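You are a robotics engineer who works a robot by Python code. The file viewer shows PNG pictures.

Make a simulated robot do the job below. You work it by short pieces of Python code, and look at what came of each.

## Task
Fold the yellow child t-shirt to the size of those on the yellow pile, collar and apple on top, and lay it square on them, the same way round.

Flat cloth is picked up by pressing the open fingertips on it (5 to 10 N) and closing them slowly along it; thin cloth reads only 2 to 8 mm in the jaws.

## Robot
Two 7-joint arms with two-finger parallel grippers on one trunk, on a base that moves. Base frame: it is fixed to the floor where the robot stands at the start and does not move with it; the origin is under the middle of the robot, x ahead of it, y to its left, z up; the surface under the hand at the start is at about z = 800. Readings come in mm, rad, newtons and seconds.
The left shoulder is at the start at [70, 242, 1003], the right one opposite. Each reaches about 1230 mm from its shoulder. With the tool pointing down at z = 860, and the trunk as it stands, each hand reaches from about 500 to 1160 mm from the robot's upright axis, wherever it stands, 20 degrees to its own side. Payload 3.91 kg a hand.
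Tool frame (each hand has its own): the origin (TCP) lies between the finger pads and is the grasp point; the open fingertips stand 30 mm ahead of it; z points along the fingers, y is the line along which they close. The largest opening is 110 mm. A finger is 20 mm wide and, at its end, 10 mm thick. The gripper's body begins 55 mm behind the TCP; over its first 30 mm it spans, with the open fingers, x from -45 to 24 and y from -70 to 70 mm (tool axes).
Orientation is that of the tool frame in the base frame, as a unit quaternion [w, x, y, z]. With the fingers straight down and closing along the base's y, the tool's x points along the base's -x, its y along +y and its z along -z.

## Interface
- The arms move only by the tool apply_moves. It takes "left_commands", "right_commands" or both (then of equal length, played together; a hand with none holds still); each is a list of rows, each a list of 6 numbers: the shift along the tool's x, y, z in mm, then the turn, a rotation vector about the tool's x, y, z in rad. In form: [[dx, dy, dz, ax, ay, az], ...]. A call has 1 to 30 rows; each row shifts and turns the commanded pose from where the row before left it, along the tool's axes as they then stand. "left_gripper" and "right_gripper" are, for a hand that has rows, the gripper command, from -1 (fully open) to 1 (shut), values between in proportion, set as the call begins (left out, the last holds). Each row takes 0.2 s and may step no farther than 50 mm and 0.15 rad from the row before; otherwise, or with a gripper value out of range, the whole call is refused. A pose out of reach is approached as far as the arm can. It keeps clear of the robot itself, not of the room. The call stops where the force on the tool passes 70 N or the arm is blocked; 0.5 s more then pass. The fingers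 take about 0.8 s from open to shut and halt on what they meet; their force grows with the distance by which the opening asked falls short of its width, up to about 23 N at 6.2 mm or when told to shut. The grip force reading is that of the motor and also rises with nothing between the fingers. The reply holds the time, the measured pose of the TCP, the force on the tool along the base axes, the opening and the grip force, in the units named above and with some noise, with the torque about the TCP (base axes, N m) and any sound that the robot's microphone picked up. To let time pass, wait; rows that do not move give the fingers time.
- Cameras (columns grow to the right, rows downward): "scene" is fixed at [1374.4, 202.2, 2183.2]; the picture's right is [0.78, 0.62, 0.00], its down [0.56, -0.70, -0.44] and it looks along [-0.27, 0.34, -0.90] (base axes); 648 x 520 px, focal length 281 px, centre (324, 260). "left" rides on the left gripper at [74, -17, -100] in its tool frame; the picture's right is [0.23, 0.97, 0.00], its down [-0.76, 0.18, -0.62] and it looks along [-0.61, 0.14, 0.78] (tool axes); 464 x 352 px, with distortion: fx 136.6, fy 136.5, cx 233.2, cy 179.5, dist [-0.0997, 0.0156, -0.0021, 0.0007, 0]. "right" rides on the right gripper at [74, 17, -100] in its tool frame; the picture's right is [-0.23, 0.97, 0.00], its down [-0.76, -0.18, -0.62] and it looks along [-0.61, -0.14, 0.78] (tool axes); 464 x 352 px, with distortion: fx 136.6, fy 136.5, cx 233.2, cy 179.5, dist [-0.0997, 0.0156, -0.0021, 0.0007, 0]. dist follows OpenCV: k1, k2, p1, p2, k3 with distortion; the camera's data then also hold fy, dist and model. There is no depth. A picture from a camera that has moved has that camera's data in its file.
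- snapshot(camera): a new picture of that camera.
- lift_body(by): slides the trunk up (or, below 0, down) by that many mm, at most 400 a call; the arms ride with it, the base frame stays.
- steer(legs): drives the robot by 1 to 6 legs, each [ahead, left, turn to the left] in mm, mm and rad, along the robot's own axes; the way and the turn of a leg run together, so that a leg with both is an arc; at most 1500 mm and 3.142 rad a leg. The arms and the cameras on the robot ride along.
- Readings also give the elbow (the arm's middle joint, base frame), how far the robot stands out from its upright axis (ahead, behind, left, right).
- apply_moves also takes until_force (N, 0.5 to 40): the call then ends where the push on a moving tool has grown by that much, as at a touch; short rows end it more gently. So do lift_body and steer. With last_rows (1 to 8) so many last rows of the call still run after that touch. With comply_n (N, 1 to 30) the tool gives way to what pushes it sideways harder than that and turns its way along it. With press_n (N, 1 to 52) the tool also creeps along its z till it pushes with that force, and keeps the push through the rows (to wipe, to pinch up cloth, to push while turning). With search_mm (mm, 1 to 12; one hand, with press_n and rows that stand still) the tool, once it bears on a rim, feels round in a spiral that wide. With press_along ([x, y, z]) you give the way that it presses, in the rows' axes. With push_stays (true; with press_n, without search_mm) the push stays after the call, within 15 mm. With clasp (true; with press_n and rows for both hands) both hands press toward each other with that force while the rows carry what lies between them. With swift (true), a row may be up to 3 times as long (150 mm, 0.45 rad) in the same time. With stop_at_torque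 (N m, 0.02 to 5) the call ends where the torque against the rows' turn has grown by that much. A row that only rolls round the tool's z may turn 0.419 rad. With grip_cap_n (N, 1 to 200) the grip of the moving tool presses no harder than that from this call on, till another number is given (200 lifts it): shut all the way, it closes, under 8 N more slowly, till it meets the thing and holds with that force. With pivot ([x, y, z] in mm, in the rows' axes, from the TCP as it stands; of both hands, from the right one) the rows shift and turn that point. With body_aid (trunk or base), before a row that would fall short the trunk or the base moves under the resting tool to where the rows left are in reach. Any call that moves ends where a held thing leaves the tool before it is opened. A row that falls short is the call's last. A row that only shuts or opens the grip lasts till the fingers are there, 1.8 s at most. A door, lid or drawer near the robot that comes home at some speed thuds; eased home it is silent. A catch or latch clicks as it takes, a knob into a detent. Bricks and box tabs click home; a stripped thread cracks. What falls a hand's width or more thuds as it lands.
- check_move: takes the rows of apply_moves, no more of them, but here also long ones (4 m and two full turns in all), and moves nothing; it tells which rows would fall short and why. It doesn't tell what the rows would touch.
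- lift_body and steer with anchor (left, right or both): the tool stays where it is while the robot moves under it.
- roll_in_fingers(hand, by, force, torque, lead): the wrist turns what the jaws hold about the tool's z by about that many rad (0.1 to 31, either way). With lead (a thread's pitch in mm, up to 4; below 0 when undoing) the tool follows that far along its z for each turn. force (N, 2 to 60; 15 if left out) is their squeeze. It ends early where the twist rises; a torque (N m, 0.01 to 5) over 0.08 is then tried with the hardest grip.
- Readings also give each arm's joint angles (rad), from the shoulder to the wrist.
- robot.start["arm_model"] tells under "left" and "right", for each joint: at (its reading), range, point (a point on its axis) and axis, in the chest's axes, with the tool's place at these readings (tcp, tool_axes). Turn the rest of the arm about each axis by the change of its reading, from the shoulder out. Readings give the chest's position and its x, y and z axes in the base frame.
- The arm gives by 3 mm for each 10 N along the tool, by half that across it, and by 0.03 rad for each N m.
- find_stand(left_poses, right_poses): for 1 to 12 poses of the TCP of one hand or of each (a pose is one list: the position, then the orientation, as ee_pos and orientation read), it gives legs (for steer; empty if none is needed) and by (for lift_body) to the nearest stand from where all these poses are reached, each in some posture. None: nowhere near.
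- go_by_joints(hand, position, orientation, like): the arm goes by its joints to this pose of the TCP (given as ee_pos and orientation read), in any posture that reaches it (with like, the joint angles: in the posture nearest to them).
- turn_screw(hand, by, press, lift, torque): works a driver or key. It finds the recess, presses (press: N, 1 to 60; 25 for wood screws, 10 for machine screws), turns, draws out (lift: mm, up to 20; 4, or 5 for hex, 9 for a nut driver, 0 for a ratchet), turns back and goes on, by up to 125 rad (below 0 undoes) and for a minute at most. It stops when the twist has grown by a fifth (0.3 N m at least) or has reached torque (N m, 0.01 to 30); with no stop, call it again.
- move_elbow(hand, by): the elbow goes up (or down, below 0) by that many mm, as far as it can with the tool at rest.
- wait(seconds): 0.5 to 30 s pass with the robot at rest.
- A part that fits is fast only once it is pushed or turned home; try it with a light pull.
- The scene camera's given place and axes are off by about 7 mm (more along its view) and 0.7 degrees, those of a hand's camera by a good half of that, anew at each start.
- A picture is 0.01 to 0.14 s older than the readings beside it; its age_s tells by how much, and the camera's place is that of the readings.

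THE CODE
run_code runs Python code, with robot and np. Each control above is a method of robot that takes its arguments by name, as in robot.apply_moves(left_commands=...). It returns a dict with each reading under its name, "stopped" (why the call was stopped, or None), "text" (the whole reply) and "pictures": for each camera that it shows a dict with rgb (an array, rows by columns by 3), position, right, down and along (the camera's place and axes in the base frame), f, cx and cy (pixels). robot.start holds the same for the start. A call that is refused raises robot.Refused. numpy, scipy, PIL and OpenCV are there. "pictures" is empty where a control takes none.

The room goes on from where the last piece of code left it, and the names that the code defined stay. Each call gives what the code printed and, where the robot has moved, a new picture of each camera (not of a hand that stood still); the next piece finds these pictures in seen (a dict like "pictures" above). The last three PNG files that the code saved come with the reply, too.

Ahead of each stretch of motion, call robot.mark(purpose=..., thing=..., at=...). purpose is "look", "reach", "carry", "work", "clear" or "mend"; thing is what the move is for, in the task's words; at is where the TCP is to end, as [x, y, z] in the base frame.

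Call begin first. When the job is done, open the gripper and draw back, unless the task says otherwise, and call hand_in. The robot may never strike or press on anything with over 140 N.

Request:
begin()

```text
The code runs in /workdir/runs/start0.
clock: 0.0
left_ee_pos: [693.6, 555.0, 1037.8]
left_orientation: [-0.001, 0.0, 1.0, 0.0]
left_contact_force: [0.0, 0.0, 0.0]
left_wrist_torque: [0.0, 0.0, 0.0]
left_opening: 110.0
left_grip_force: 0.1
left_joint angles: [2.379, 1.229, -2.126, 1.749, 1.848, -1.735, 0.469]
left_elbow: [230.0, 742.0, 1142.0]
right_ee_pos: [738.8, -40.0, 1107.4]
right_orientation: [-0.001, 0.0, 1.0, -0.001]
right_contact_force: [0.0, 0.0, 0.0]
right_wrist_torque: [0.0, 0.0, 0.0]
right_opening: 110.0
right_grip_force: 0.2
right_joint angles: [2.053, 0.529, -1.641, 1.679, -1.143, 1.693, -1.977]
right_elbow: [502.0, -483.0, 1225.1]
trunk travel left (down, up): [-448.0, 492.0]
robot x, y, heading: [-0.6, -5.1, -0.001]
stands out: [800.0, 270.0, 830.0, 560.0]
chest position: [8.8, 3.0, 1002.0]
chest axes: [[1.0, -0.0001, -0.0088], [0.0001, 1.0, -0.003], [0.0088, 0.003, 1.0]]
at 0 s; pictures: scene, right, left
```

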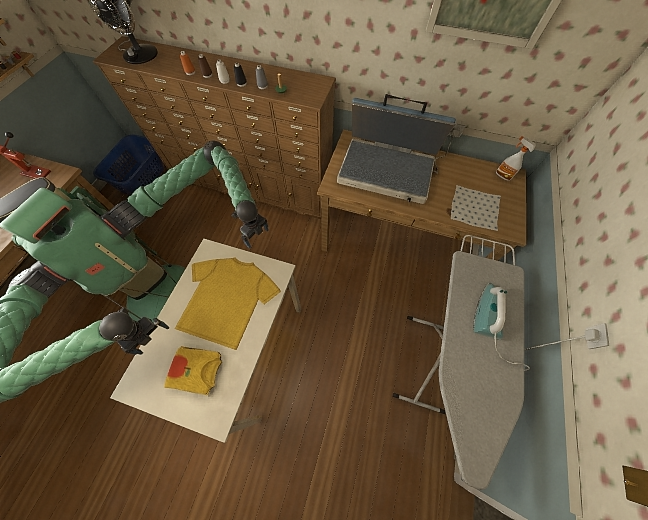

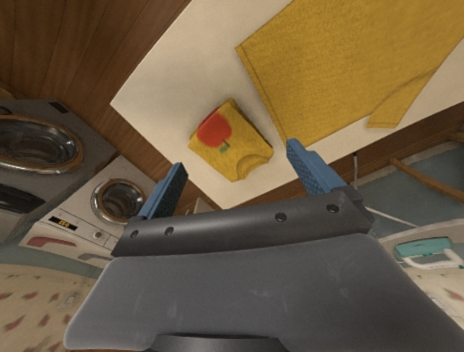

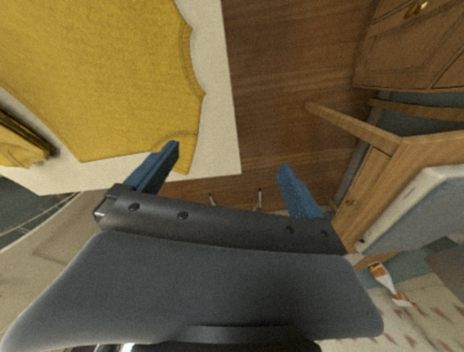

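```python
import cv2, json
from PIL import Image
st=robot.start
print(st.keys())
for k,v in st['pictures'].items():
    print(k,{a:(b if a!='rgb' else b.shape) for a,b in v.items()})
print(st['arm_model'])
def crop(p,box,s,name):
    im=Image.fromarray(p['rgb']).crop(box); im=im.resize((im.width*s,im.height*s),Image.BICUBIC); im.save(name)
crop(st['pictures']['scene'],(100,220,320,450),5,'a.png')
crop(st['pictures']['right'],(100,0,464,230),3,'b.png')
crop(st['pictures']['left'],(0,0,300,230),4,'c.png')
```

```text
dict_keys(['stopped', 'text', 'clock', 'left_ee_pos', 'left_orientation', 'left_contact_force', 'left_wrist_torque', 'left_opening', 'left_grip_force', 'left_joint angles', 'left_elbow', 'right_ee_pos', 'right_orientation', 'right_contact_force', 'right_wrist_torque', 'right_opening', 'right_grip_force', 'right_joint angles', 'right_elbow', 'trunk travel left (down, up)', 'robot x, y, heading', 'stands out', 'chest position', 'chest axes', 'pictures', 'arm_model'])
scene {'position': array([1374.4,  202.2, 2183.2]), 'right': array([0.7815, 0.624 , 0.    ]), 'down': array([ 0.5609, -0.7024, -0.4382]), 'along': array([-0.2734,  0.3424, -0.8989]), 'f': 280.6, 'cx': 324.0, 'cy': 260.0, 'age_s': 0.094, 'rgb': (520, 648, 3)}
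right {'position': array([ 664.6,  -22.1, 1208.3]), 'right': array([ 0.229 ,  0.9734, -0.0024]), 'down': array([ 0.7613, -0.1776,  0.6236]), 'along': array([ 0.6067, -0.1447, -0.7817]), 'f': 136.6, 'cx': 233.2, 'cy': 179.5, 'fy': 136.5, 'dist': array([-0.0997,  0.0156, -0.0021,  0.0007,  0.    ]), 'model': 'radial', 'age_s': 0.035, 'rgb': (352, 464, 3)}
left {'position': array([ 619.8,  538.6, 1138.8]), 'right': array([-0.2261,  0.9741, -0.0014]), 'down': array([0.762 , 0.1778, 0.6226]), 'along': array([ 0.6068,  0.1398, -0.7825]), 'f': 136.6, 'cx': 233.2, 'cy': 179.5, 'fy': 136.5, 'dist': array([-0.0997,  0.0156, -0.0021,  0.0007,  0.    ]), 'model': 'radial', 'age_s': 0.022, 'rgb': (352, 464, 3)}
{'left': {'at': [2.37958, 1.22958, -2.12633, 1.74812, 1.84883, -1.73538, 0.46914], 'range': [[-1.15192, 2.96706], [-0.40143, 2.56563], [-2.56563, 2.56563], [0.03491, 2.51327], [-2.86234, 2.86234], [-2.00713, 2.00713], [-3.00197, 3.00197]], 'point': [[61.2, 152.9, 1.7], [61.2, 239.5, 2.0], [98.3, 392.3, 42.1], [219.6, 738.1, 143.8], [374.2, 699.3, 182.3], [672.0, 547.7, 241.8], [672.9, 548.1, 186.8]], 'axis': [[0.0, -1.0, -0.003], [-0.7294, -0.0021, 0.684], [-0.2289, -0.9416, -0.2469], [0.2798, 0.1793, -0.9432], [-0.8774, 0.4466, -0.1754], [-0.4516, -0.8921, -0.0125], [-0.0162, -0.0059, 0.9999]], 'slides': [False, False, False, False, False, False, False], 'tcp': [675.1, 548.9, 51.8], 'tool_axes': [[-0.9999, -0.0004, -0.0162], [-0.0005, 1.0, 0.0059], [0.0162, 0.0059, -0.9999]]}, 'right': {'at': [2.05251, 0.52849, -1.64043, 1.67936, -1.14406, 1.69332, -1.97798], 'range': [[-1.15192, 2.96706], [-0.40143, 2.56563], [-2.56563, 2.56563], [0.03491, 2.51327], [-2.86234, 2.86234], [-2.00713, 2.00713], [-3.00197, 3.00197]], 'point': [[61.2, -158.9, 0.8], [61.2, -245.5, 0.5], [184.8, -327.5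, 66.3], [490.8, -486.9, 226.4], [583.4, -356.6, 263.3], [716.1, -47.5, 308.5], [717.0, -47.2, 253.5]], 'axis': [[0.0, -1.0, -0.003], [0.4711, 0.0027, -0.8821], [0.7618, -0.5054, 0.4053], [-0.439, 0.0574, 0.8966], [0.3912, 0.9106, 0.1332], [-0.918, 0.3963, -0.0132], [0.0165, 0.005, -0.9999]], 'slides': [False, False, False, False, False, False, False], 'tcp': [719.3, -46.5, 118.6], 'tool_axes': [[-0.9999, 0.0003, -0.0165], [0.0002, 1.0, 0.005], [0.0165, 0.005, -0.9999]]}}
at 0 s; pictures: a.png, b.png, c.png
```

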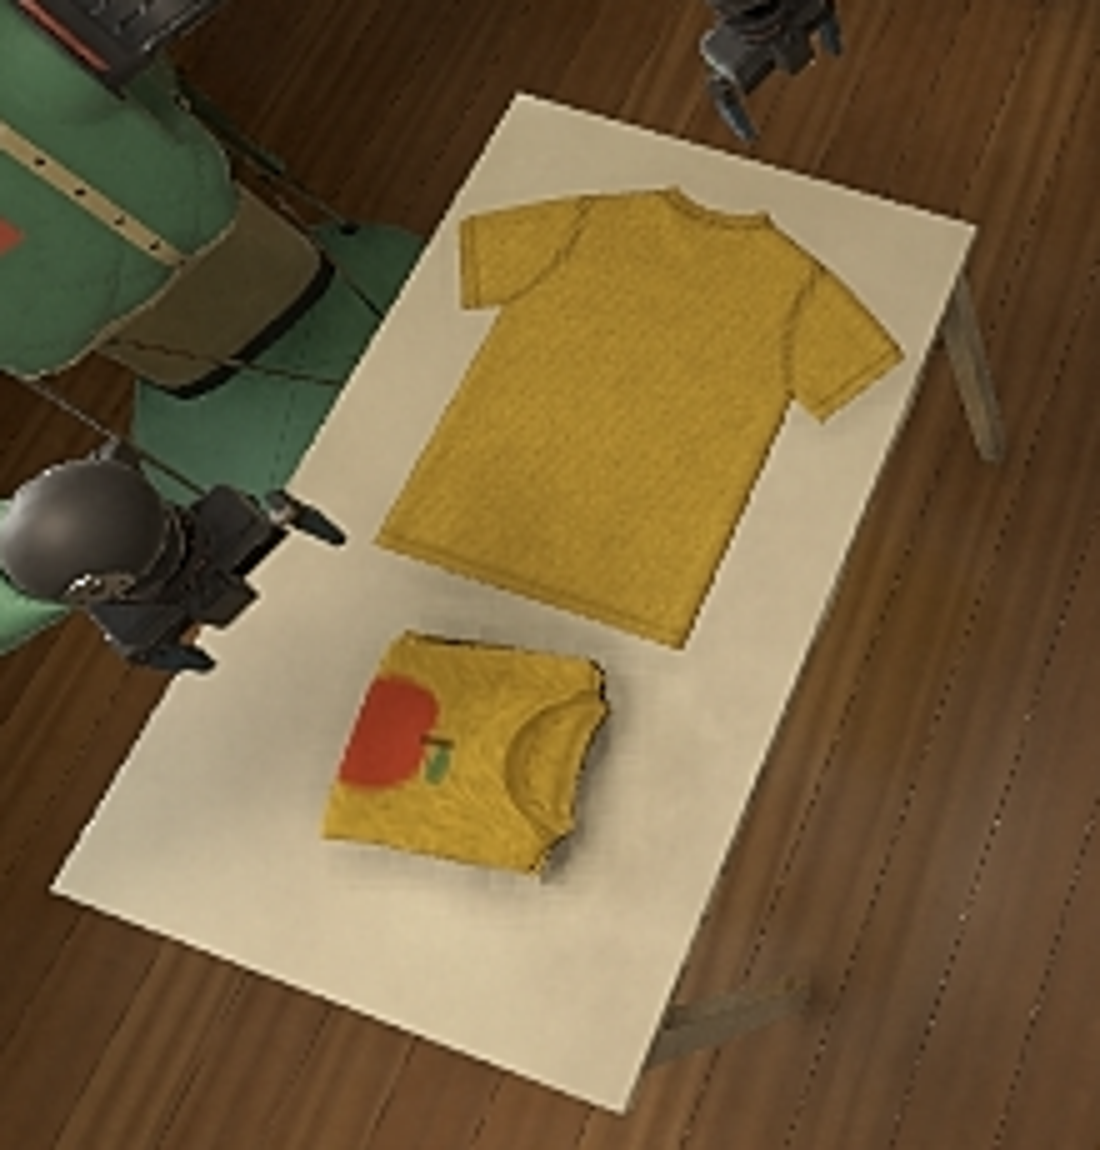

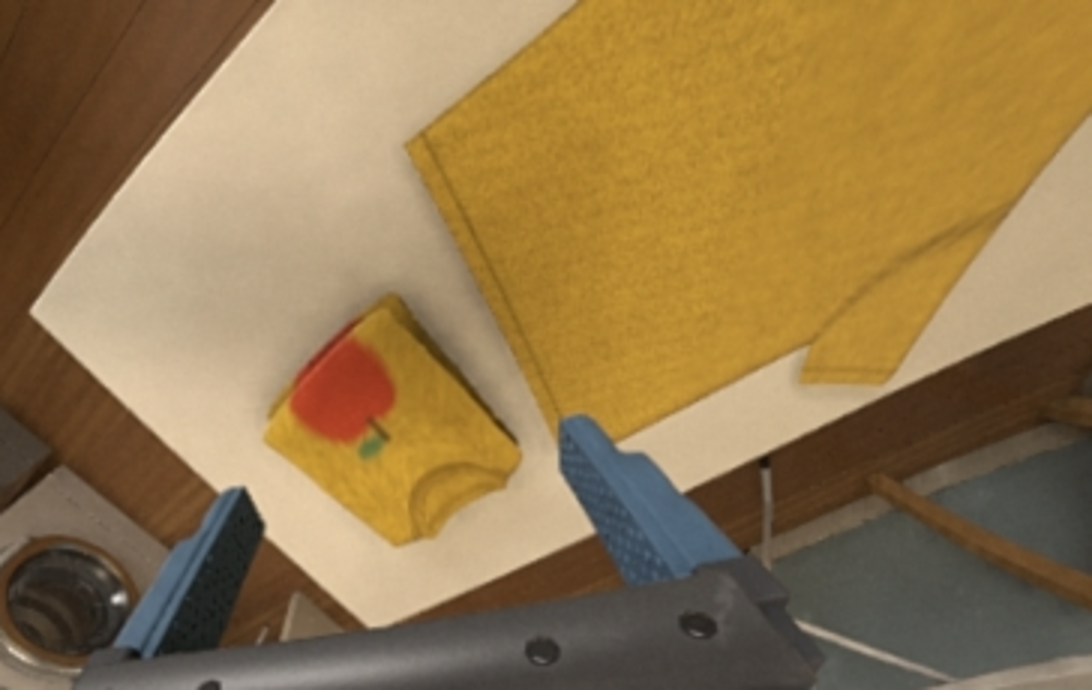

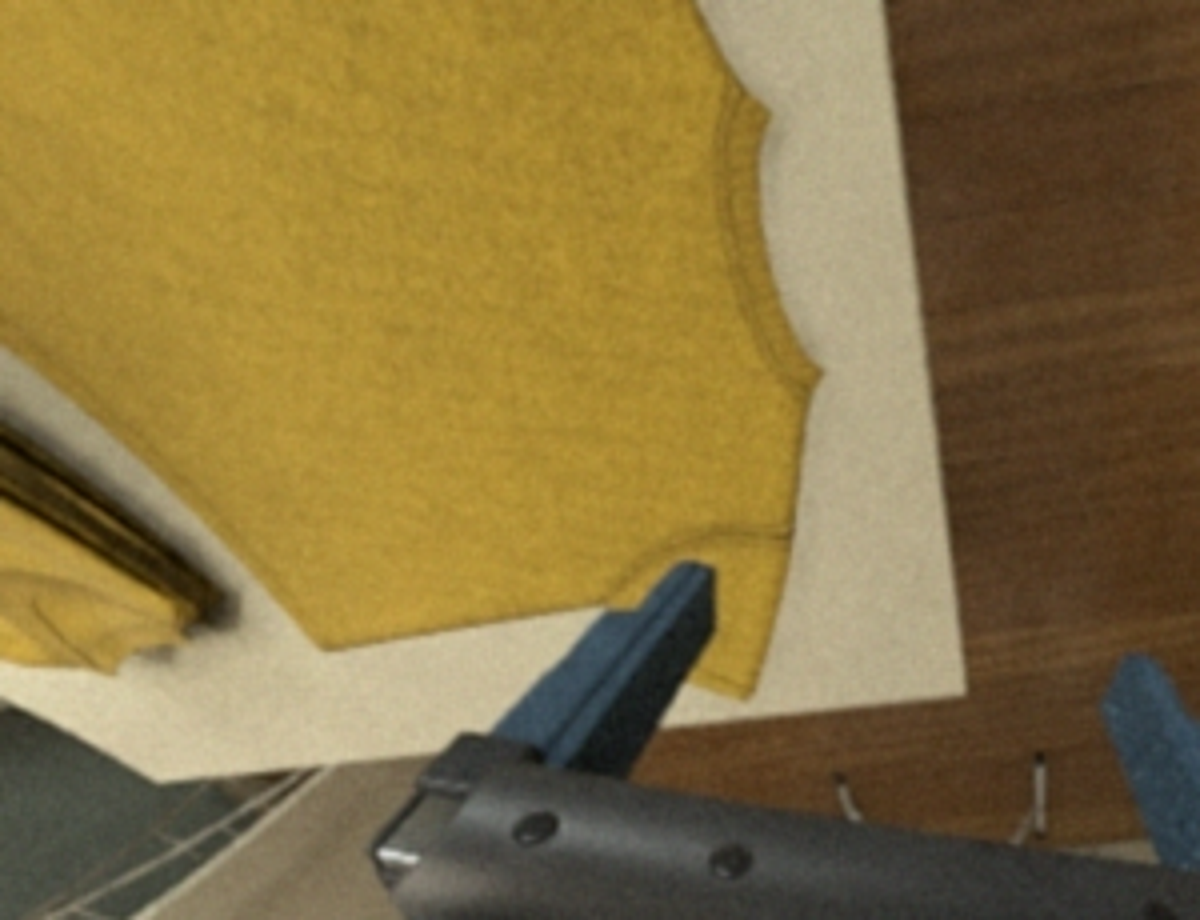

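```python
def proj(p,P):
    P=np.asarray(P,float); d=P-np.array(p['position'])
    x=d@np.array(p['right']); y=d@np.array(p['down']); z=d@np.array(p['along'])
    z=np.where(z<1,np.nan,z)
    x=x/z;y=y/z
    if 'dist' in p:
        k1,k2,p1,p2,k3=p['dist']; r2=x*x+y*y
        rad=1+k1*r2+k2*r2**2+k3*r2**3
        x,y=x*rad+2*p1*x*y+p2*(r2+2*x*x), y*rad+p1*(r2+2*y*y)+2*p2*x*y
    return np.stack([p['f']*x+p['cx'],p.get('fy',p['f'])*y+p['cy']],-1)
def ray(p,uv):
    x=(uv[0]-p['cx'])/p['f']; y=(uv[1]-p['cy'])/p.get('fy',p['f'])
    if 'dist' in p:
        k1,k2,p1,p2,k3=p['dist']; x0,y0=x,y
        for i in range(100):
            r2=x*x+y*y; rad=1+k1*r2+k2*r2**2+k3*r2**3
            x,y=(x0-(2*p1*x*y+p2*(r2+2*x*x)))/rad,(y0-(p1*(r2+2*y*y)+2*p2*x*y))/rad
    d=x*np.array(p['right'])+y*np.array(p['down'])+np.array(p['along'])
    return d/np.linalg.norm(d)
def back(p,uv,z=800):
    d=ray(p,uv); o=np.array(p['position']); return o+d*(z-o[2])/d[2]
def ortho(p,z=800,xr=(380,1100),yr=(-620,640),s=1.0,name=None,grid=50,marks=()):
    # picture: up=+x, left=+y
    xs=np.arange(xr[1],xr[0],-1/s); ys=np.arange(yr[1],yr[0],-1/s)
    X,Y=np.meshgrid(xs,ys,indexing='ij')
    uv=proj(p,np.stack([X,Y,np.full_like(X,z)],-1)); uv=np.nan_to_num(uv,nan=-99).clip(-1e4,1e4).astype(np.float32)
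    im=cv2.remap(np.ascontiguousarray(p['rgb']),uv[...,0],uv[...,1],cv2.INTER_CUBIC)
    raw=im.copy()
    if grid:
        ov=im.copy()
        for x in range(int(np.ceil(xr[0]/grid))*grid,int(xr[1]),grid):
            r=int(round((xr[1]-x)*s)); cv2.line(ov,(0,r),(im.shape[1],r),(0,90,255),1); cv2.putText(im,str(x),(2,r-2),0,0.4,(0,255,255),1);cv2.putText(ov,str(x),(2,r-2),0,0.4,(0,255,255),1)
        for y in range(int(np.ceil(yr[0]/grid))*grid,int(yr[1]),grid):
            c=int(round((yr[1]-y)*s)); cv2.line(ov,(c,0),(c,im.shape[0]),(0,90,255),1); cv2.putText(im,str(y),(c+2,12),0,0.4,(0,255,255),1);cv2.putText(ov,str(y),(c+2,12),0,0.4,(0,255,255),1)
        im=cv2.addWeighted(im,0.7,ov,0.3,0)
    for m in marks:
        cv2.circle(im,(int(round((yr[1]-m[1])*s)),int(round((xr[1]-m[0])*s))),3,(255,0,255),-1)
    if name: Image.fromarray(im).save(name)
    return raw
P0=st['pictures']
for k,n in zip(['scene','right','left'],'abc'): ortho(P0[k],name=n+'.png')
```

```text
at 0 s; pictures: a.png, b.png, c.png
```

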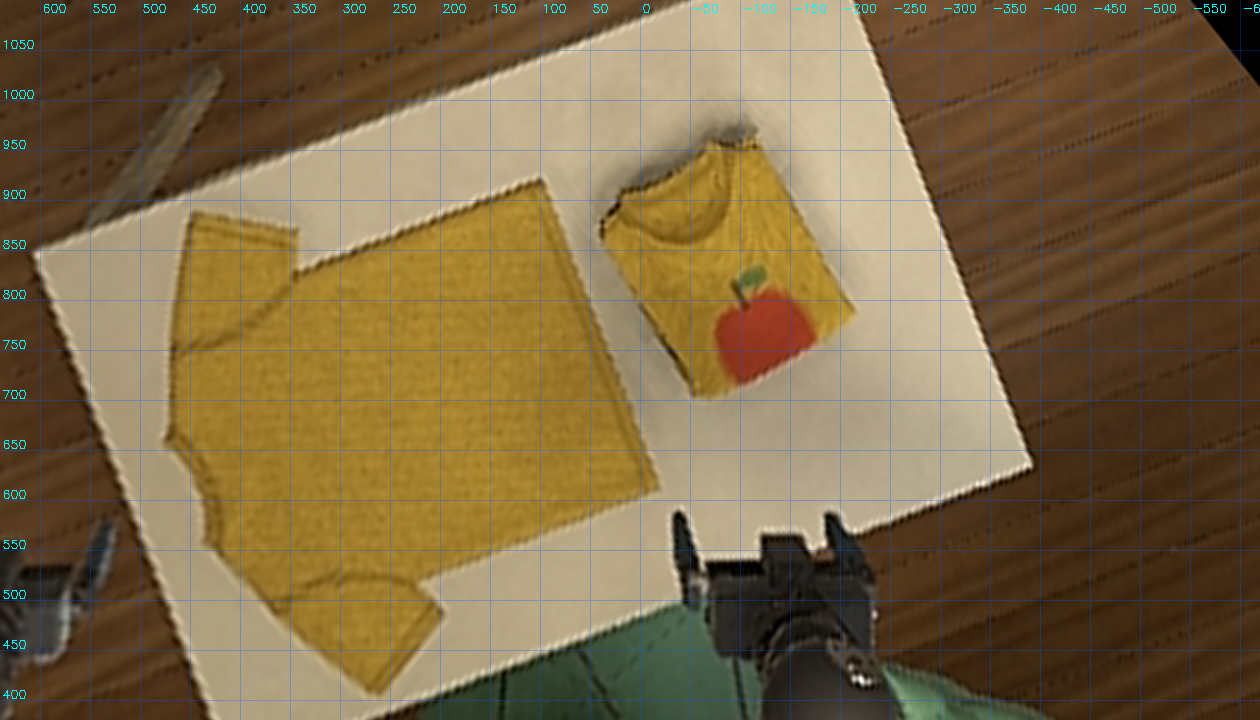

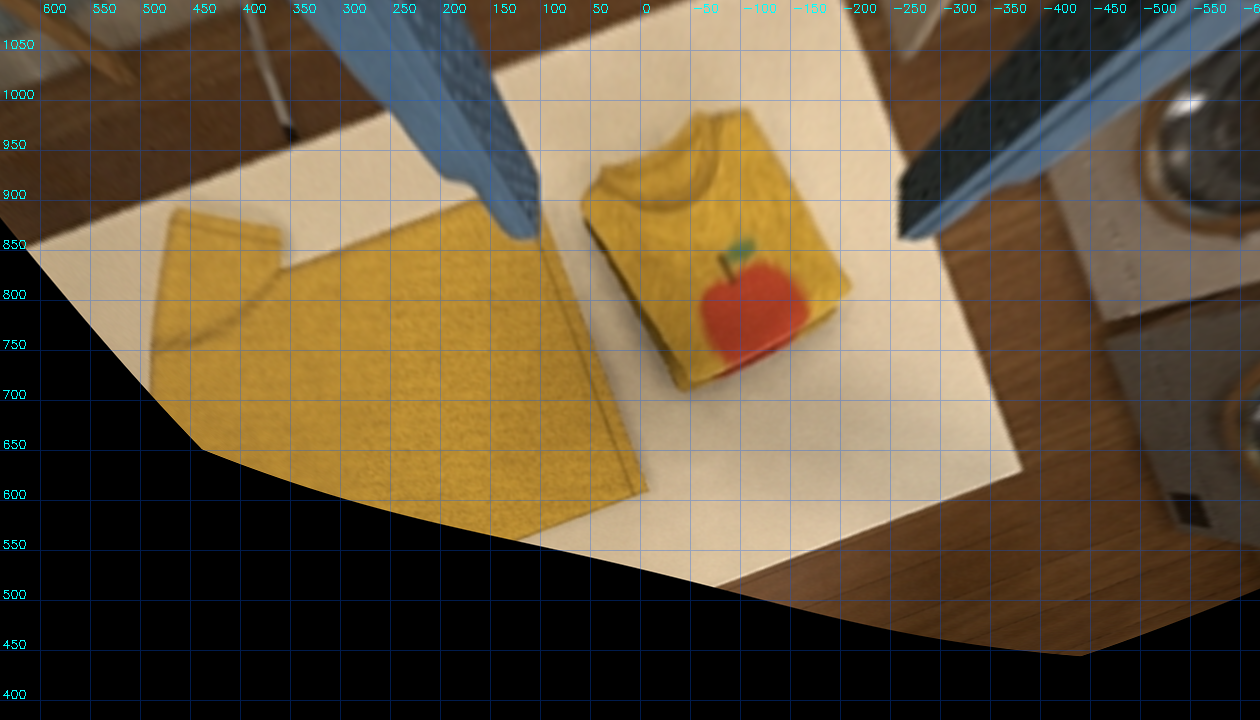

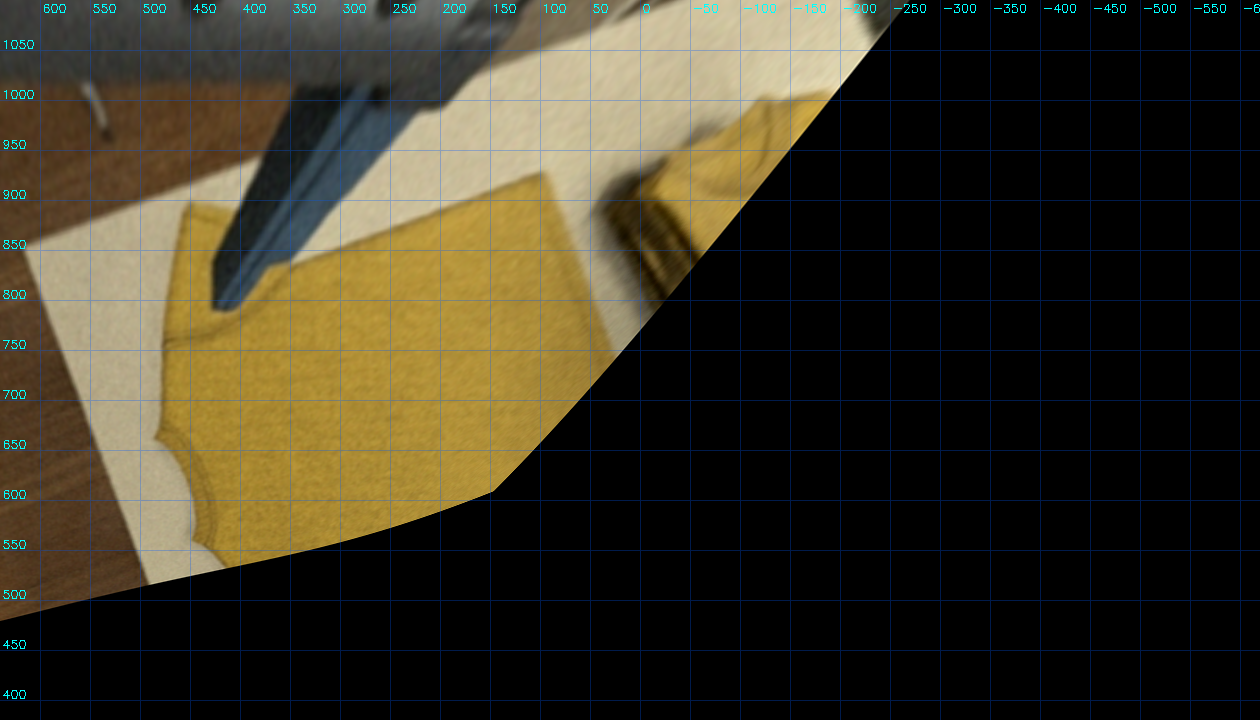

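```python
def snap(cam,n=6):
    acc=None
    for i in range(n):
        r=robot.snapshot(camera=cam); p=r['pictures'][cam] if 'pictures' in r else r
        acc=p['rgb'].astype(float) if acc is None else acc+p['rgb']
    p=dict(p); p['rgb']=(acc/n).round().astype(np.uint8); return p
S0={c:snap(c) for c in ['scene','left','right']}
TH=np.radians(20.2); O=np.array([766.,46.])
def Rz(a): return np.array([[np.cos(a),-np.sin(a),0],[np.sin(a),np.cos(a),0],[0,0,1]])
def W(v,u,z=800,th=None,o=None):
    th=TH if th is None else th; o=O if o is None else o
    v,u,z=np.broadcast_arrays(np.asarray(v,float),np.asarray(u,float),np.asarray(z,float))
    return np.stack([o[0]+v*np.cos(th)-u*np.sin(th),o[1]+v*np.sin(th)+u*np.cos(th),z],-1)
def T(P,th=None,o=None):
    th=TH if th is None else th; o=O if o is None else o
    P=np.asarray(P,float); d=P[...,:2]-o
    return np.stack([d[...,0]*np.cos(th)+d[...,1]*np.sin(th),-d[...,0]*np.sin(th)+d[...,1]*np.cos(th),P[...,2]],-1)
def orth(p,z=800,vr=(-300,300),ur=(-300,520),s=1.6,name=None,grid=50,marks=(),th=None,o=None,lines=()):
    vs=vr[1]-np.arange(int((vr[1]-vr[0])*s))/s; us=ur[1]-np.arange(int((ur[1]-ur[0])*s))/s
    V,U=np.meshgrid(vs,us,indexing='ij')
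    uv=proj(p,W(V,U,z,th,o)); uv=np.nan_to_num(uv,nan=-99).clip(-1e4,1e4).astype(np.float32)
    im=cv2.remap(np.ascontiguousarray(p['rgb']),uv[...,0],uv[...,1],cv2.INTER_CUBIC); raw=im.copy()
    px=lambda v,u:(int(round((ur[1]-u)*s)),int(round((vr[1]-v)*s)))
    if grid:
        ov=im.copy()
        for x in range(int(np.ceil(vr[0]/grid))*grid,int(vr[1]),grid):
            r=px(x,0)[1]; cv2.line(ov,(0,r),(im.shape[1],r),(0,90,255),1)
            for q in (im,ov): cv2.putText(q,str(x),(2,r-2),0,0.4,(0,255,255),1)
        for y in range(int(np.ceil(ur[0]/grid))*grid,int(ur[1]),grid):
            c=px(0,y)[0]; cv2.line(ov,(c,0),(c,im.shape[0]),(0,90,255),1)
            for q in (im,ov): cv2.putText(q,str(y),(c+2,12),0,0.4,(0,255,255),1)
        im=cv2.addWeighted(im,0.7,ov,0.3,0)
    for m in marks: cv2.circle(im,px(m[0],m[1]),3,(255,0,255),-1)
    for L in lines:
        for a,b in zip(L[:-1],L[1:]): cv2.line(im,px(a[0],a[1]),px(b[0],b[1]),(255,0,255),1)
    if name: Image.fromarray(im).save(name)
    return im
for k,n in zip(['scene','right','left'],'abc'): orth(S0[k],name=n+'.png')
```

```text
at 0 s; pictures: a.png, b.png, c.png
```

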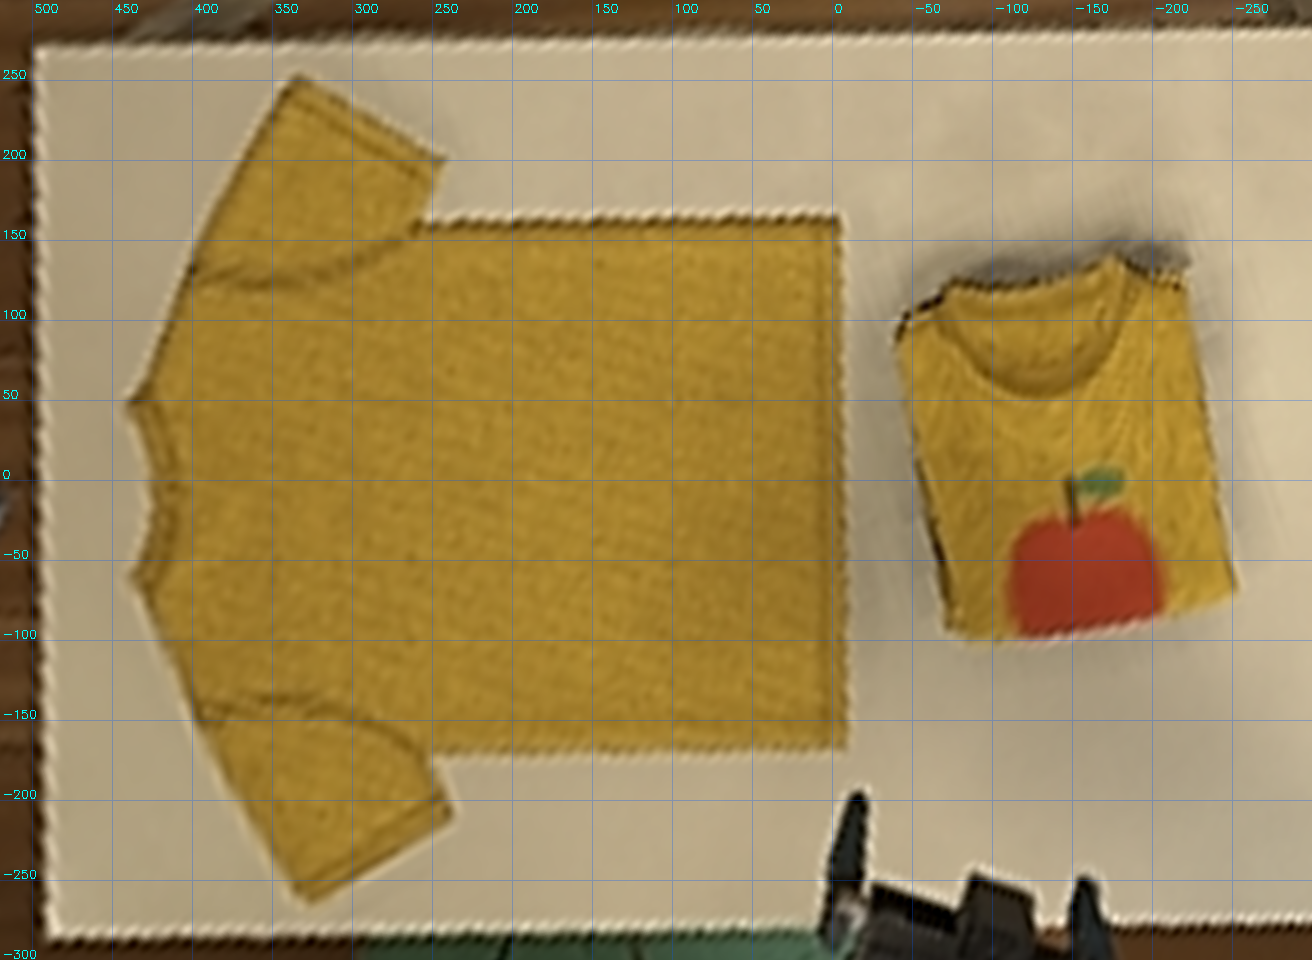

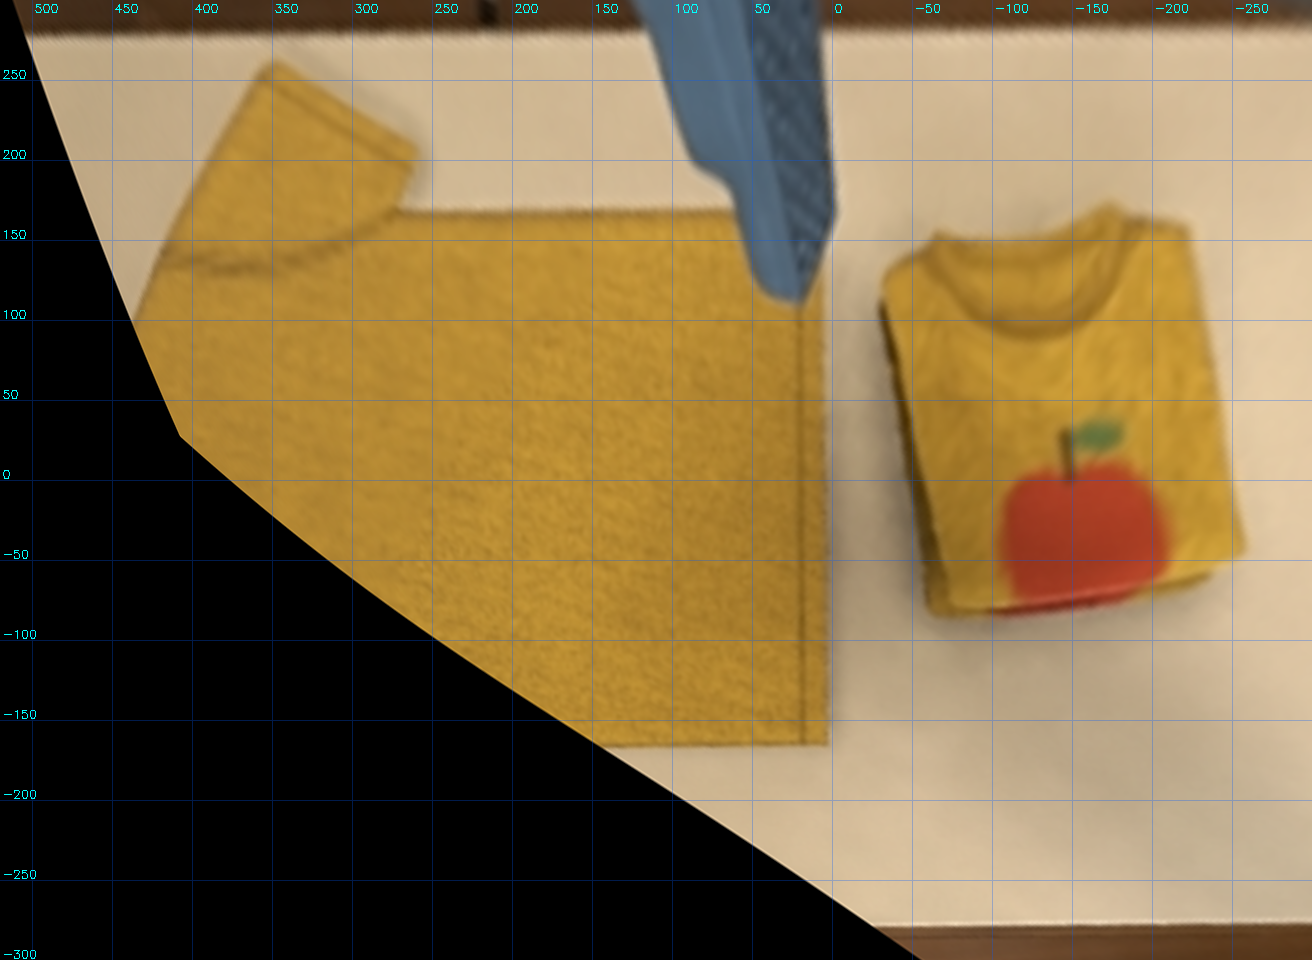

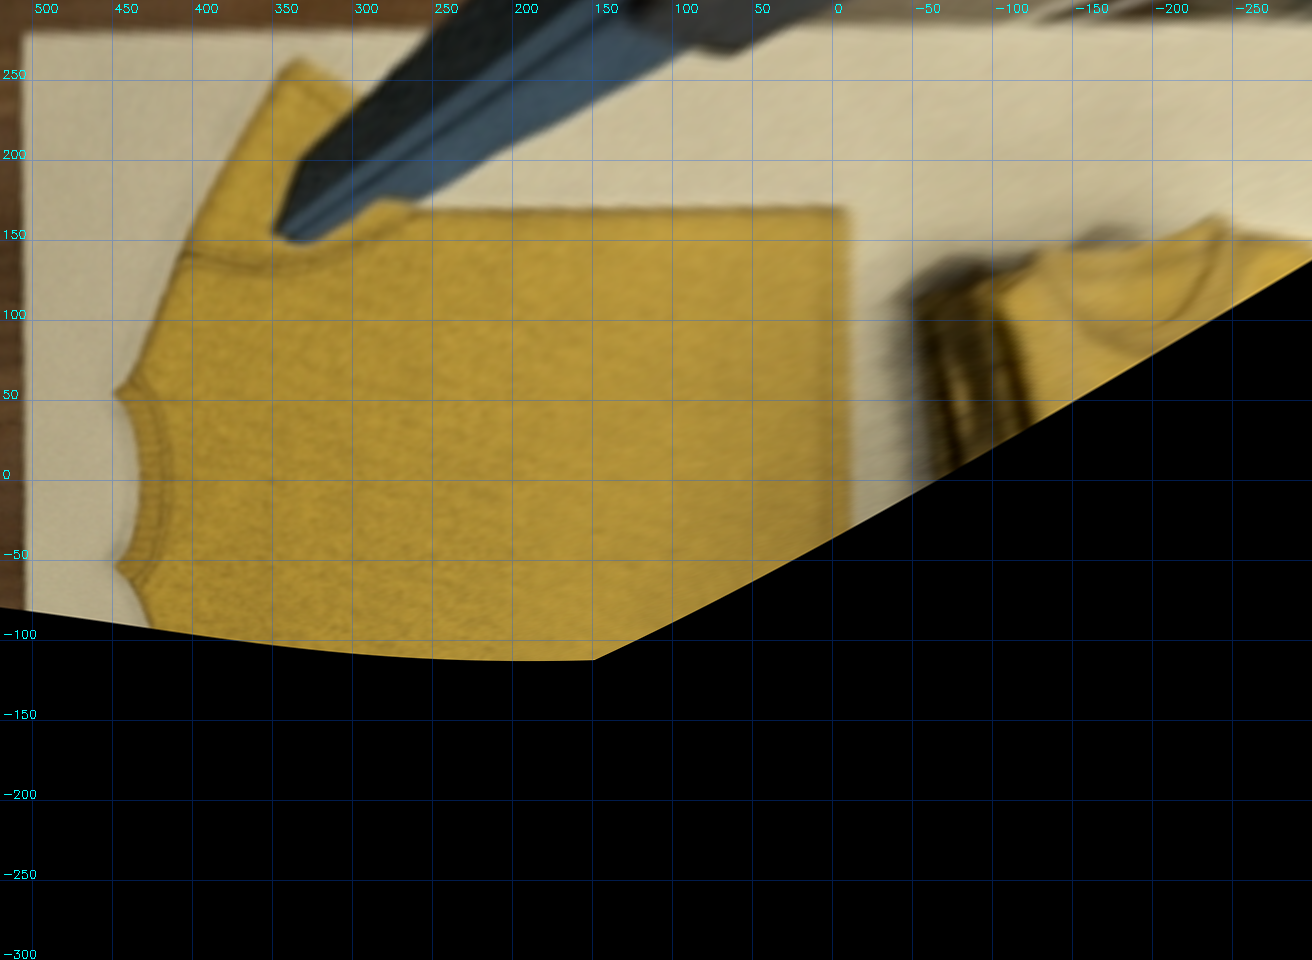

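```python
from scipy.spatial.transform import Rotation as Rot, Slerp
def q2R(q): return Rot.from_quat([q[1],q[2],q[3],q[0]]).as_matrix()
def R2q(R): x,y,z,w=Rot.from_matrix(R).as_quat(); return [w,x,y,z]
RD=np.diag([-1.,1,-1])
def rv(ax,deg): ax=np.asarray(ax,float); return Rot.from_rotvec(ax/np.linalg.norm(ax)*np.radians(deg)).as_matrix()
def ori(yaw=0,lv=0,lu=0,th=None):
    # yaw relative to the shirt frame; lv: top of the hand leans to +v; lu: leans to +u
    th=TH if th is None else th
    return Rz(th)@rv([1,0,0],-lu)@rv([0,1,0],lv)@Rz(np.radians(yaw))@RD
def tip(P,R,off=(0,0,30)): return (np.asarray(P,float)-R@np.array(off,float),R)
last=st
def cur(h,r=None):
    r=last if r is None else r
    return (np.array(r[h+'_ee_pos'],float),q2R(r[h+'_orientation']))
def rows_of(p0,poses):
    out=[];P,R=p0
    for P2,R2 in poses:
        out.append([float(a) for a in list(R.T@(P2-P))+list(Rot.from_matrix(R.T@R2).as_rotvec())]);P,R=P2,R2
    return out
def ease(n):
    t=np.arange(1,n+1)/n; return 0.5*t+0.5*(t*t*(3-2*t))
def line(a,b,n,arc=0,e=True):
    sl=Slerp([0,1],Rot.from_matrix([a[1],b[1]]))
    return [(a[0]+(b[0]-a[0])*s+np.array([0,0,arc*np.sin(np.pi*s)]),sl(min(s,1)).as_matrix()) for s in (ease(n) if e else np.arange(1,n+1)/n)]
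def need(a,b,mm=42,rad=0.13):
    return int(np.ceil(1.25*max(np.linalg.norm(b[0]-a[0])/mm,Rot.from_matrix(a[1].T@b[1]).magnitude()/rad,0.5)))
def G(w): return float(np.clip(1-2*w/110,-1,1))
def show(r):
    print('t',r['clock'],'stopped',r['stopped'])
    for h in ('left','right'):
        P,R=cur(h,r); print(h,'tip(v,u,z)',T(P+R[:,2]*30).round(1),'F',r[h+'_contact_force'],'open',r[h+'_opening'],'grip',r[h+'_grip_force'],'q',r[h+'_joint angles'])
def go(L=None,Rr=None,gl=None,gr=None,l0=None,r0=None,quiet=False,**kw):
    global last
    a={}
    if L is not None:
        a['left_commands']=rows_of(l0 or cur('left'),L)
        if gl is not None:a['left_gripper']=G(gl)
    if Rr is not None:
        a['right_commands']=rows_of(r0 or cur('right'),Rr)
        if gr is not None:a['right_gripper']=G(gr)
    last=robot.apply_moves(**a,**kw)
    if not quiet: show(last)
    return last
def chk(L=None,Rr=None):
    a={}
    if L is not None:a['left_commands']=rows_of(cur('left'),L)
    if Rr is not None:a['right_commands']=rows_of(cur('right'),Rr)
    r=robot.check_move(**a); print(r['text']); return r
L=[tip(W(227,321,803),ori()),tip(W(87,321,900),ori(lv=-20)),tip(W(-42,321,815),ori(lv=-40)),tip(W(-100,321,880),ori()),tip(W(-227,321,803),ori()),tip(W(-87,321,900),ori(lv=20)),tip(W(42,321,820),ori(lv=40)),tip(W(42,321,900),ori())]
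Rr=[tip(W(157,30,803),ori()),tip(W(87,40,850),ori(lv=-20)),tip(W(29,40,815),ori(lv=-40)),tip(W(-50,30,880),ori()),tip(W(-157,30,803),ori()),tip(W(-87,40,850),ori(lv=20)),tip(W(-29,40,815),ori(lv=40)),tip(W(-29,40,900),ori())]
r=chk(L,Rr); print(r.keys())
```

```text
left hand would fall short: row 5 (row 5: joint 4 at its end (1 is at the shoulder); short by 26.0 mm and 0.0 rad; another posture of the arm reaches the last pose; with body_aid the robot looks for a place from which the rows are in reach)
dict_keys(['stopped', 'text', 'left hand would fall short', 'pictures'])
at 0 s; pictures: scene
```

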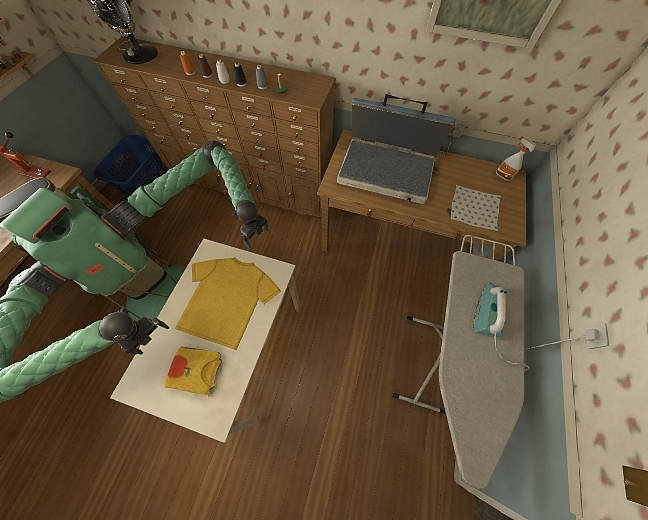

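```python
def ori2(yaw=0,tilt=0,roll=0,th=None):
    # yaw about vertical rel. to frame, then tilt about tool y (top of hand toward tool +x if >0), roll about tool x
    th=TH if th is None else th
    return Rz(th+np.radians(yaw))@RD@rv([0,1,0],-tilt)@rv([1,0,0],roll)
PC=W(35,-140)[:2]; PTH=TH+np.radians(9.5)
def fin(side,a,z,yawh,tilt,ang,c):
    # hand at offset side along v, frame turned by ang
    th=TH+np.radians(ang)
    return tip(W(side,a,z,th,c),ori2(yawh,tilt,0,th))
for name,yl,tl,yr,tr in [('R0 L-180',-180,12,0,12),('R-180 L-180',-180,12,-180,-15),('R0 L0',0,-15,0,12)]:
    L=[];Rr=[]
    c0=W(0,222)[:2]
    if yl==-180: L+= [tip(W(100,300,950),ori2(-90))]
    else: L+=[tip(W(100,300,950),ori2(0))]
    if yr==-180: Rr+= [tip(W(-100,0,950),ori2(-90))]
    else: Rr+=[tip(W(-100,0,950),ori2(0))]
    for a,z,ang,c in [(-200,810,0,c0),(0,980,0,c0),(200,820,0,c0),(0,820,0,c0),(0,1080,0,c0),(0,1080,50,(c0+PC)/2),(-110,1060,99.5,PC),(110,850,99.5,PC)]:
        L.append(fin(62,a,z,yl,tl,ang,c));Rr.append(fin(-62,a,z,yr,tr,ang,c))
    print(name); chk(L,Rr)
```

```text
R0 L-180
left hand would fall short: row 9 (row 9: the arm would meet the other arm; short by 216.0 mm and 0.0 rad; another posture of the arm reaches the last pose; with body_aid the robot looks for a place from which the rows are in reach)
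right hand would fall short: row 7, 8, 9 (row 7: joint 7 at its end (1 is at the shoulder); short by 12.0 mm and 0.052 rad; another posture of the arm reaches the last pose; with body_aid the robot looks for a place from which the rows are in reach)
R-180 L-180
every row is in reach
R0 L0
left hand would fall short: row 9 (row 9: the arm would meet the other arm; short by 216.0 mm and 0.0 rad; another posture of the arm reaches the last pose; with body_aid the robot looks for a place from which the rows are in reach)
right hand would fall short: row 7, 8, 9 (row 7: joint 7 at its end (1 is at the shoulder); short by 12.0 mm and 0.052 rad; another posture of the arm reaches the last pose; with body_aid the robot looks for a place from which the rows are in reach)
at 0 s; pictures: scene
```

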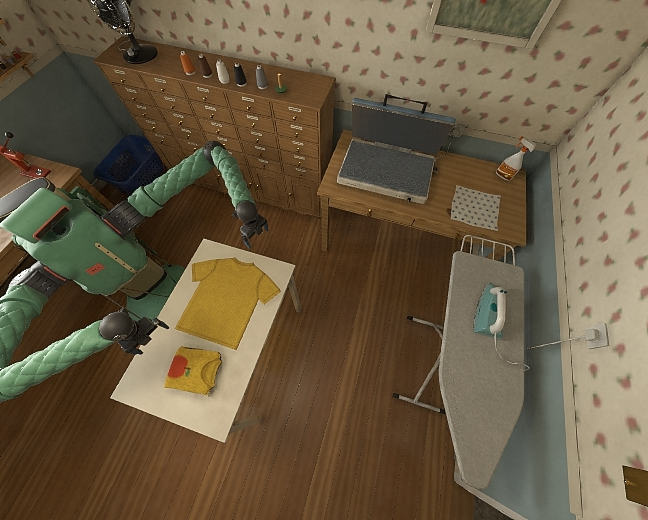

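```python
tl=tip(W(227,321,850),ori()); tr=tip(W(156,30,850),ori())
robot.mark(purpose='reach',thing='yellow t-shirt, far sleeve and far hem corner',at=[float(a) for a in tl[0]])
last=robot.lift_body(by=240,anchor='both'); show(last)
n=max(need(cur('left'),tl),need(cur('right'),tr))
go(line(cur('left'),tl,n),line(cur('right'),tr,n),gl=40,gr=40)
print(last['text'])
S1={c:snap(c,4) for c in ['scene','left','right']}
def fing(h,r=None):
    r=last if r is None else r
    P,R=cur(h,r); w=r[h+'_opening']/2; out=[]
    for s in (1,-1):
        out.append([T(P+R@np.array([x,s*y,30])) for x,y in [(-10,w),(10,w),(10,w+10),(-10,w+10),(-10,w)]])
    return out
orth(S1['left'],z=803,vr=(50,320),ur=(150,500),s=3,name='a.png',lines=fing('left'))
orth(S1['right'],z=803,vr=(0,300),ur=(-250,200),s=2.5,name='b.png',lines=fing('right'))
```

```text
t 4.1 stopped None
left tip(v,u,z) [ 107.5  502.7 1006.6] F [0.1, -0.1, 0.1] open 110.0 grip 0.0 q [2.133, 1.29, -2.253, 1.85, 1.672, -1.393, 0.499]
right tip(v,u,z) [ -55.4  -71.2 1076.6] F [-0.6, -0.3, 0.0] open 110.0 grip 0.1 q [1.836, 0.564, -1.787, 1.841, -1.379, 1.44, -1.901]
t 7.2 stopped None
left tip(v,u,z) [226.8 320.7 853.3] F [0.1, -0.3, -0.2] open 40.4 grip 0.1 q [1.721, 0.86, -2.114, 1.473, 1.707, -1.152, 0.915]
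right tip(v,u,z) [155.9  29.1 852.2] F [0.0, -0.5, -0.4] open 40.0 grip 0.1 q [1.527, 0.122, -1.831, 1.159, -1.51, 1.299, -2.456]
clock: 7.2
left_ee_pos: [868.1, 425.2, 883.3]
left_orientation: [0.001, -0.176, 0.984, 0.002]
left_contact_force: [0.1, -0.3, -0.2]
left_wrist_torque: [0.02, 0.0, 0.0]
left_opening: 40.4
left_grip_force: 0.1
left_joint angles: [1.721, 0.86, -2.114, 1.473, 1.707, -1.152, 0.915]
left_elbow: [446.0, 631.0, 1281.0]
right_ee_pos: [902.2, 127.0, 882.2]
right_orientation: [0.001, -0.174, 0.985, 0.002]
right_contact_force: [0.0, -0.5, -0.4]
right_wrist_torque: [0.08, 0.02, 0.0]
right_opening: 40.0
right_grip_force: 0.1
right_joint angles: [1.527, 0.122, -1.831, 1.159, -1.51, 1.299, -2.456]
right_elbow: [610.0, -273.0, 1210.0]
left joints allow a turn about the tool's z of: [3.84, -2.094]
right joints allow a turn about the tool's z of: [5.585, -0.524]
trunk travel left (down, up): [-688.0, 252.0]
robot x, y, heading: [-0.6, -5.1, -0.001]
stands out: [960.0, 270.0, 730.0, 360.0]
chest position: [14.5, 4.5, 1242.2]
chest axes: [[0.9999, -0.0002, -0.0116], [0.0001, 1.0, -0.0036], [0.0116, 0.0036, 0.9999]]
at 7 s; pictures: scene, right, left, a.png, b.png
```

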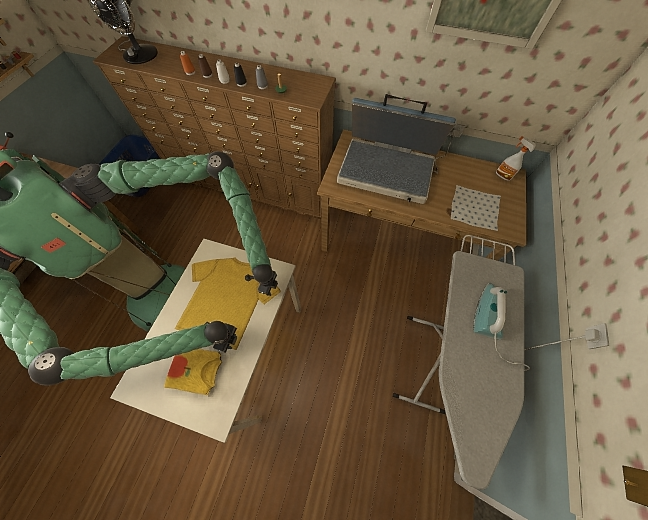

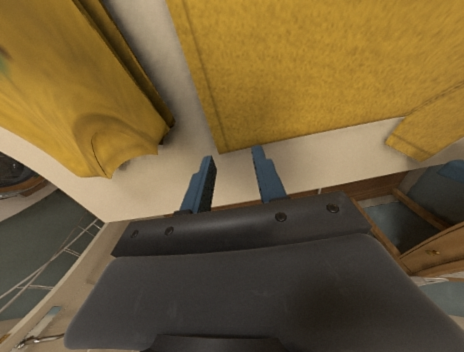

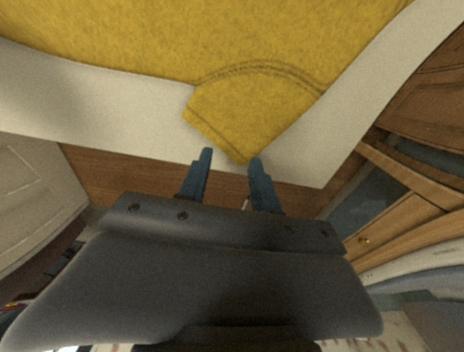

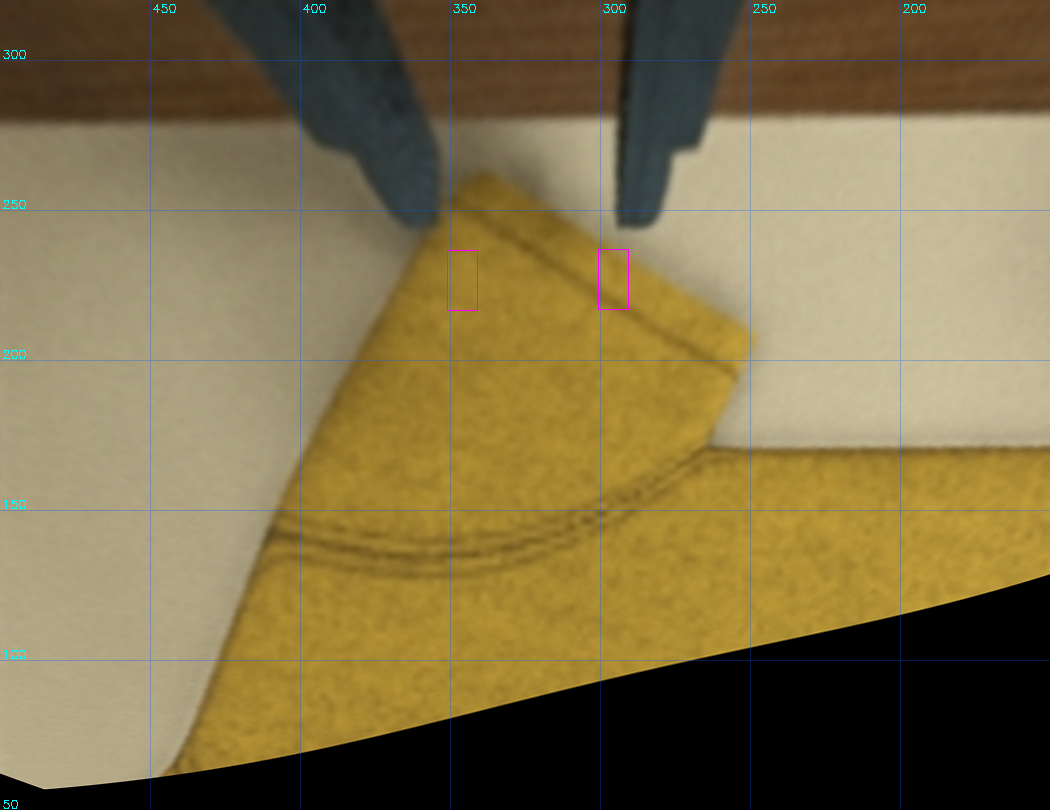

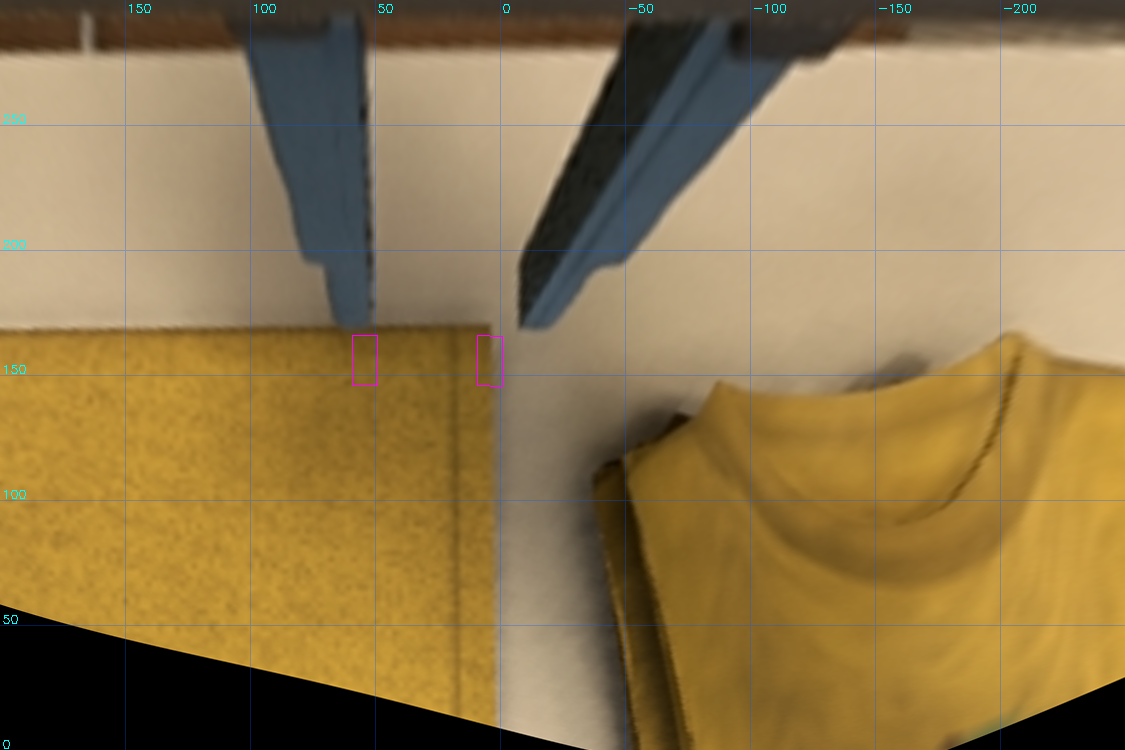

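```python
def tri(obs):
    A=np.zeros((3,3));b=np.zeros(3);Ls=[]
    for p,v,u,z in obs:
        o=np.array(p['position']);d=W(v,u,z)-o;d/=np.linalg.norm(d);M=np.eye(3)-np.outer(d,d);A+=M;b+=M@o;Ls.append((M,o))
    X=np.linalg.solve(A,b); return T(X).round(1),[round(float(np.linalg.norm(M@(X-o))),1) for M,o in Ls]
print(tri([(S0['right'],155,-66,800),(S1['right'],147,-88,803)]))
print(tri([(S0['right'],173,-175,800),(S1['right'],167,-206,803)]))
print(tri([(S0['right'],173,-175,800),(S1['right'],167,-206,803),(S0['left'],166,-238,800)]))
ims=[orth(p,z=830,vr=(-130,180),ur=(-280,0),s=2.2,grid=25) for p in (S0['right'],S1['right'],S0['scene'])]
Image.fromarray(np.hstack(ims)).save('a.png')
crop(S1['right'],(0,0,240,200),5,'b.png')
```

```text
(array([134.2, -63.6, 833.9]), [1.7, 1.7])
(array([ 151.9, -164.2,  831.8]), [1.4, 1.4])
(array([ 152.1, -164. ,  832.5]), [1.9, 0.8, 1.1])
at 7 s; pictures: a.png, b.png
```

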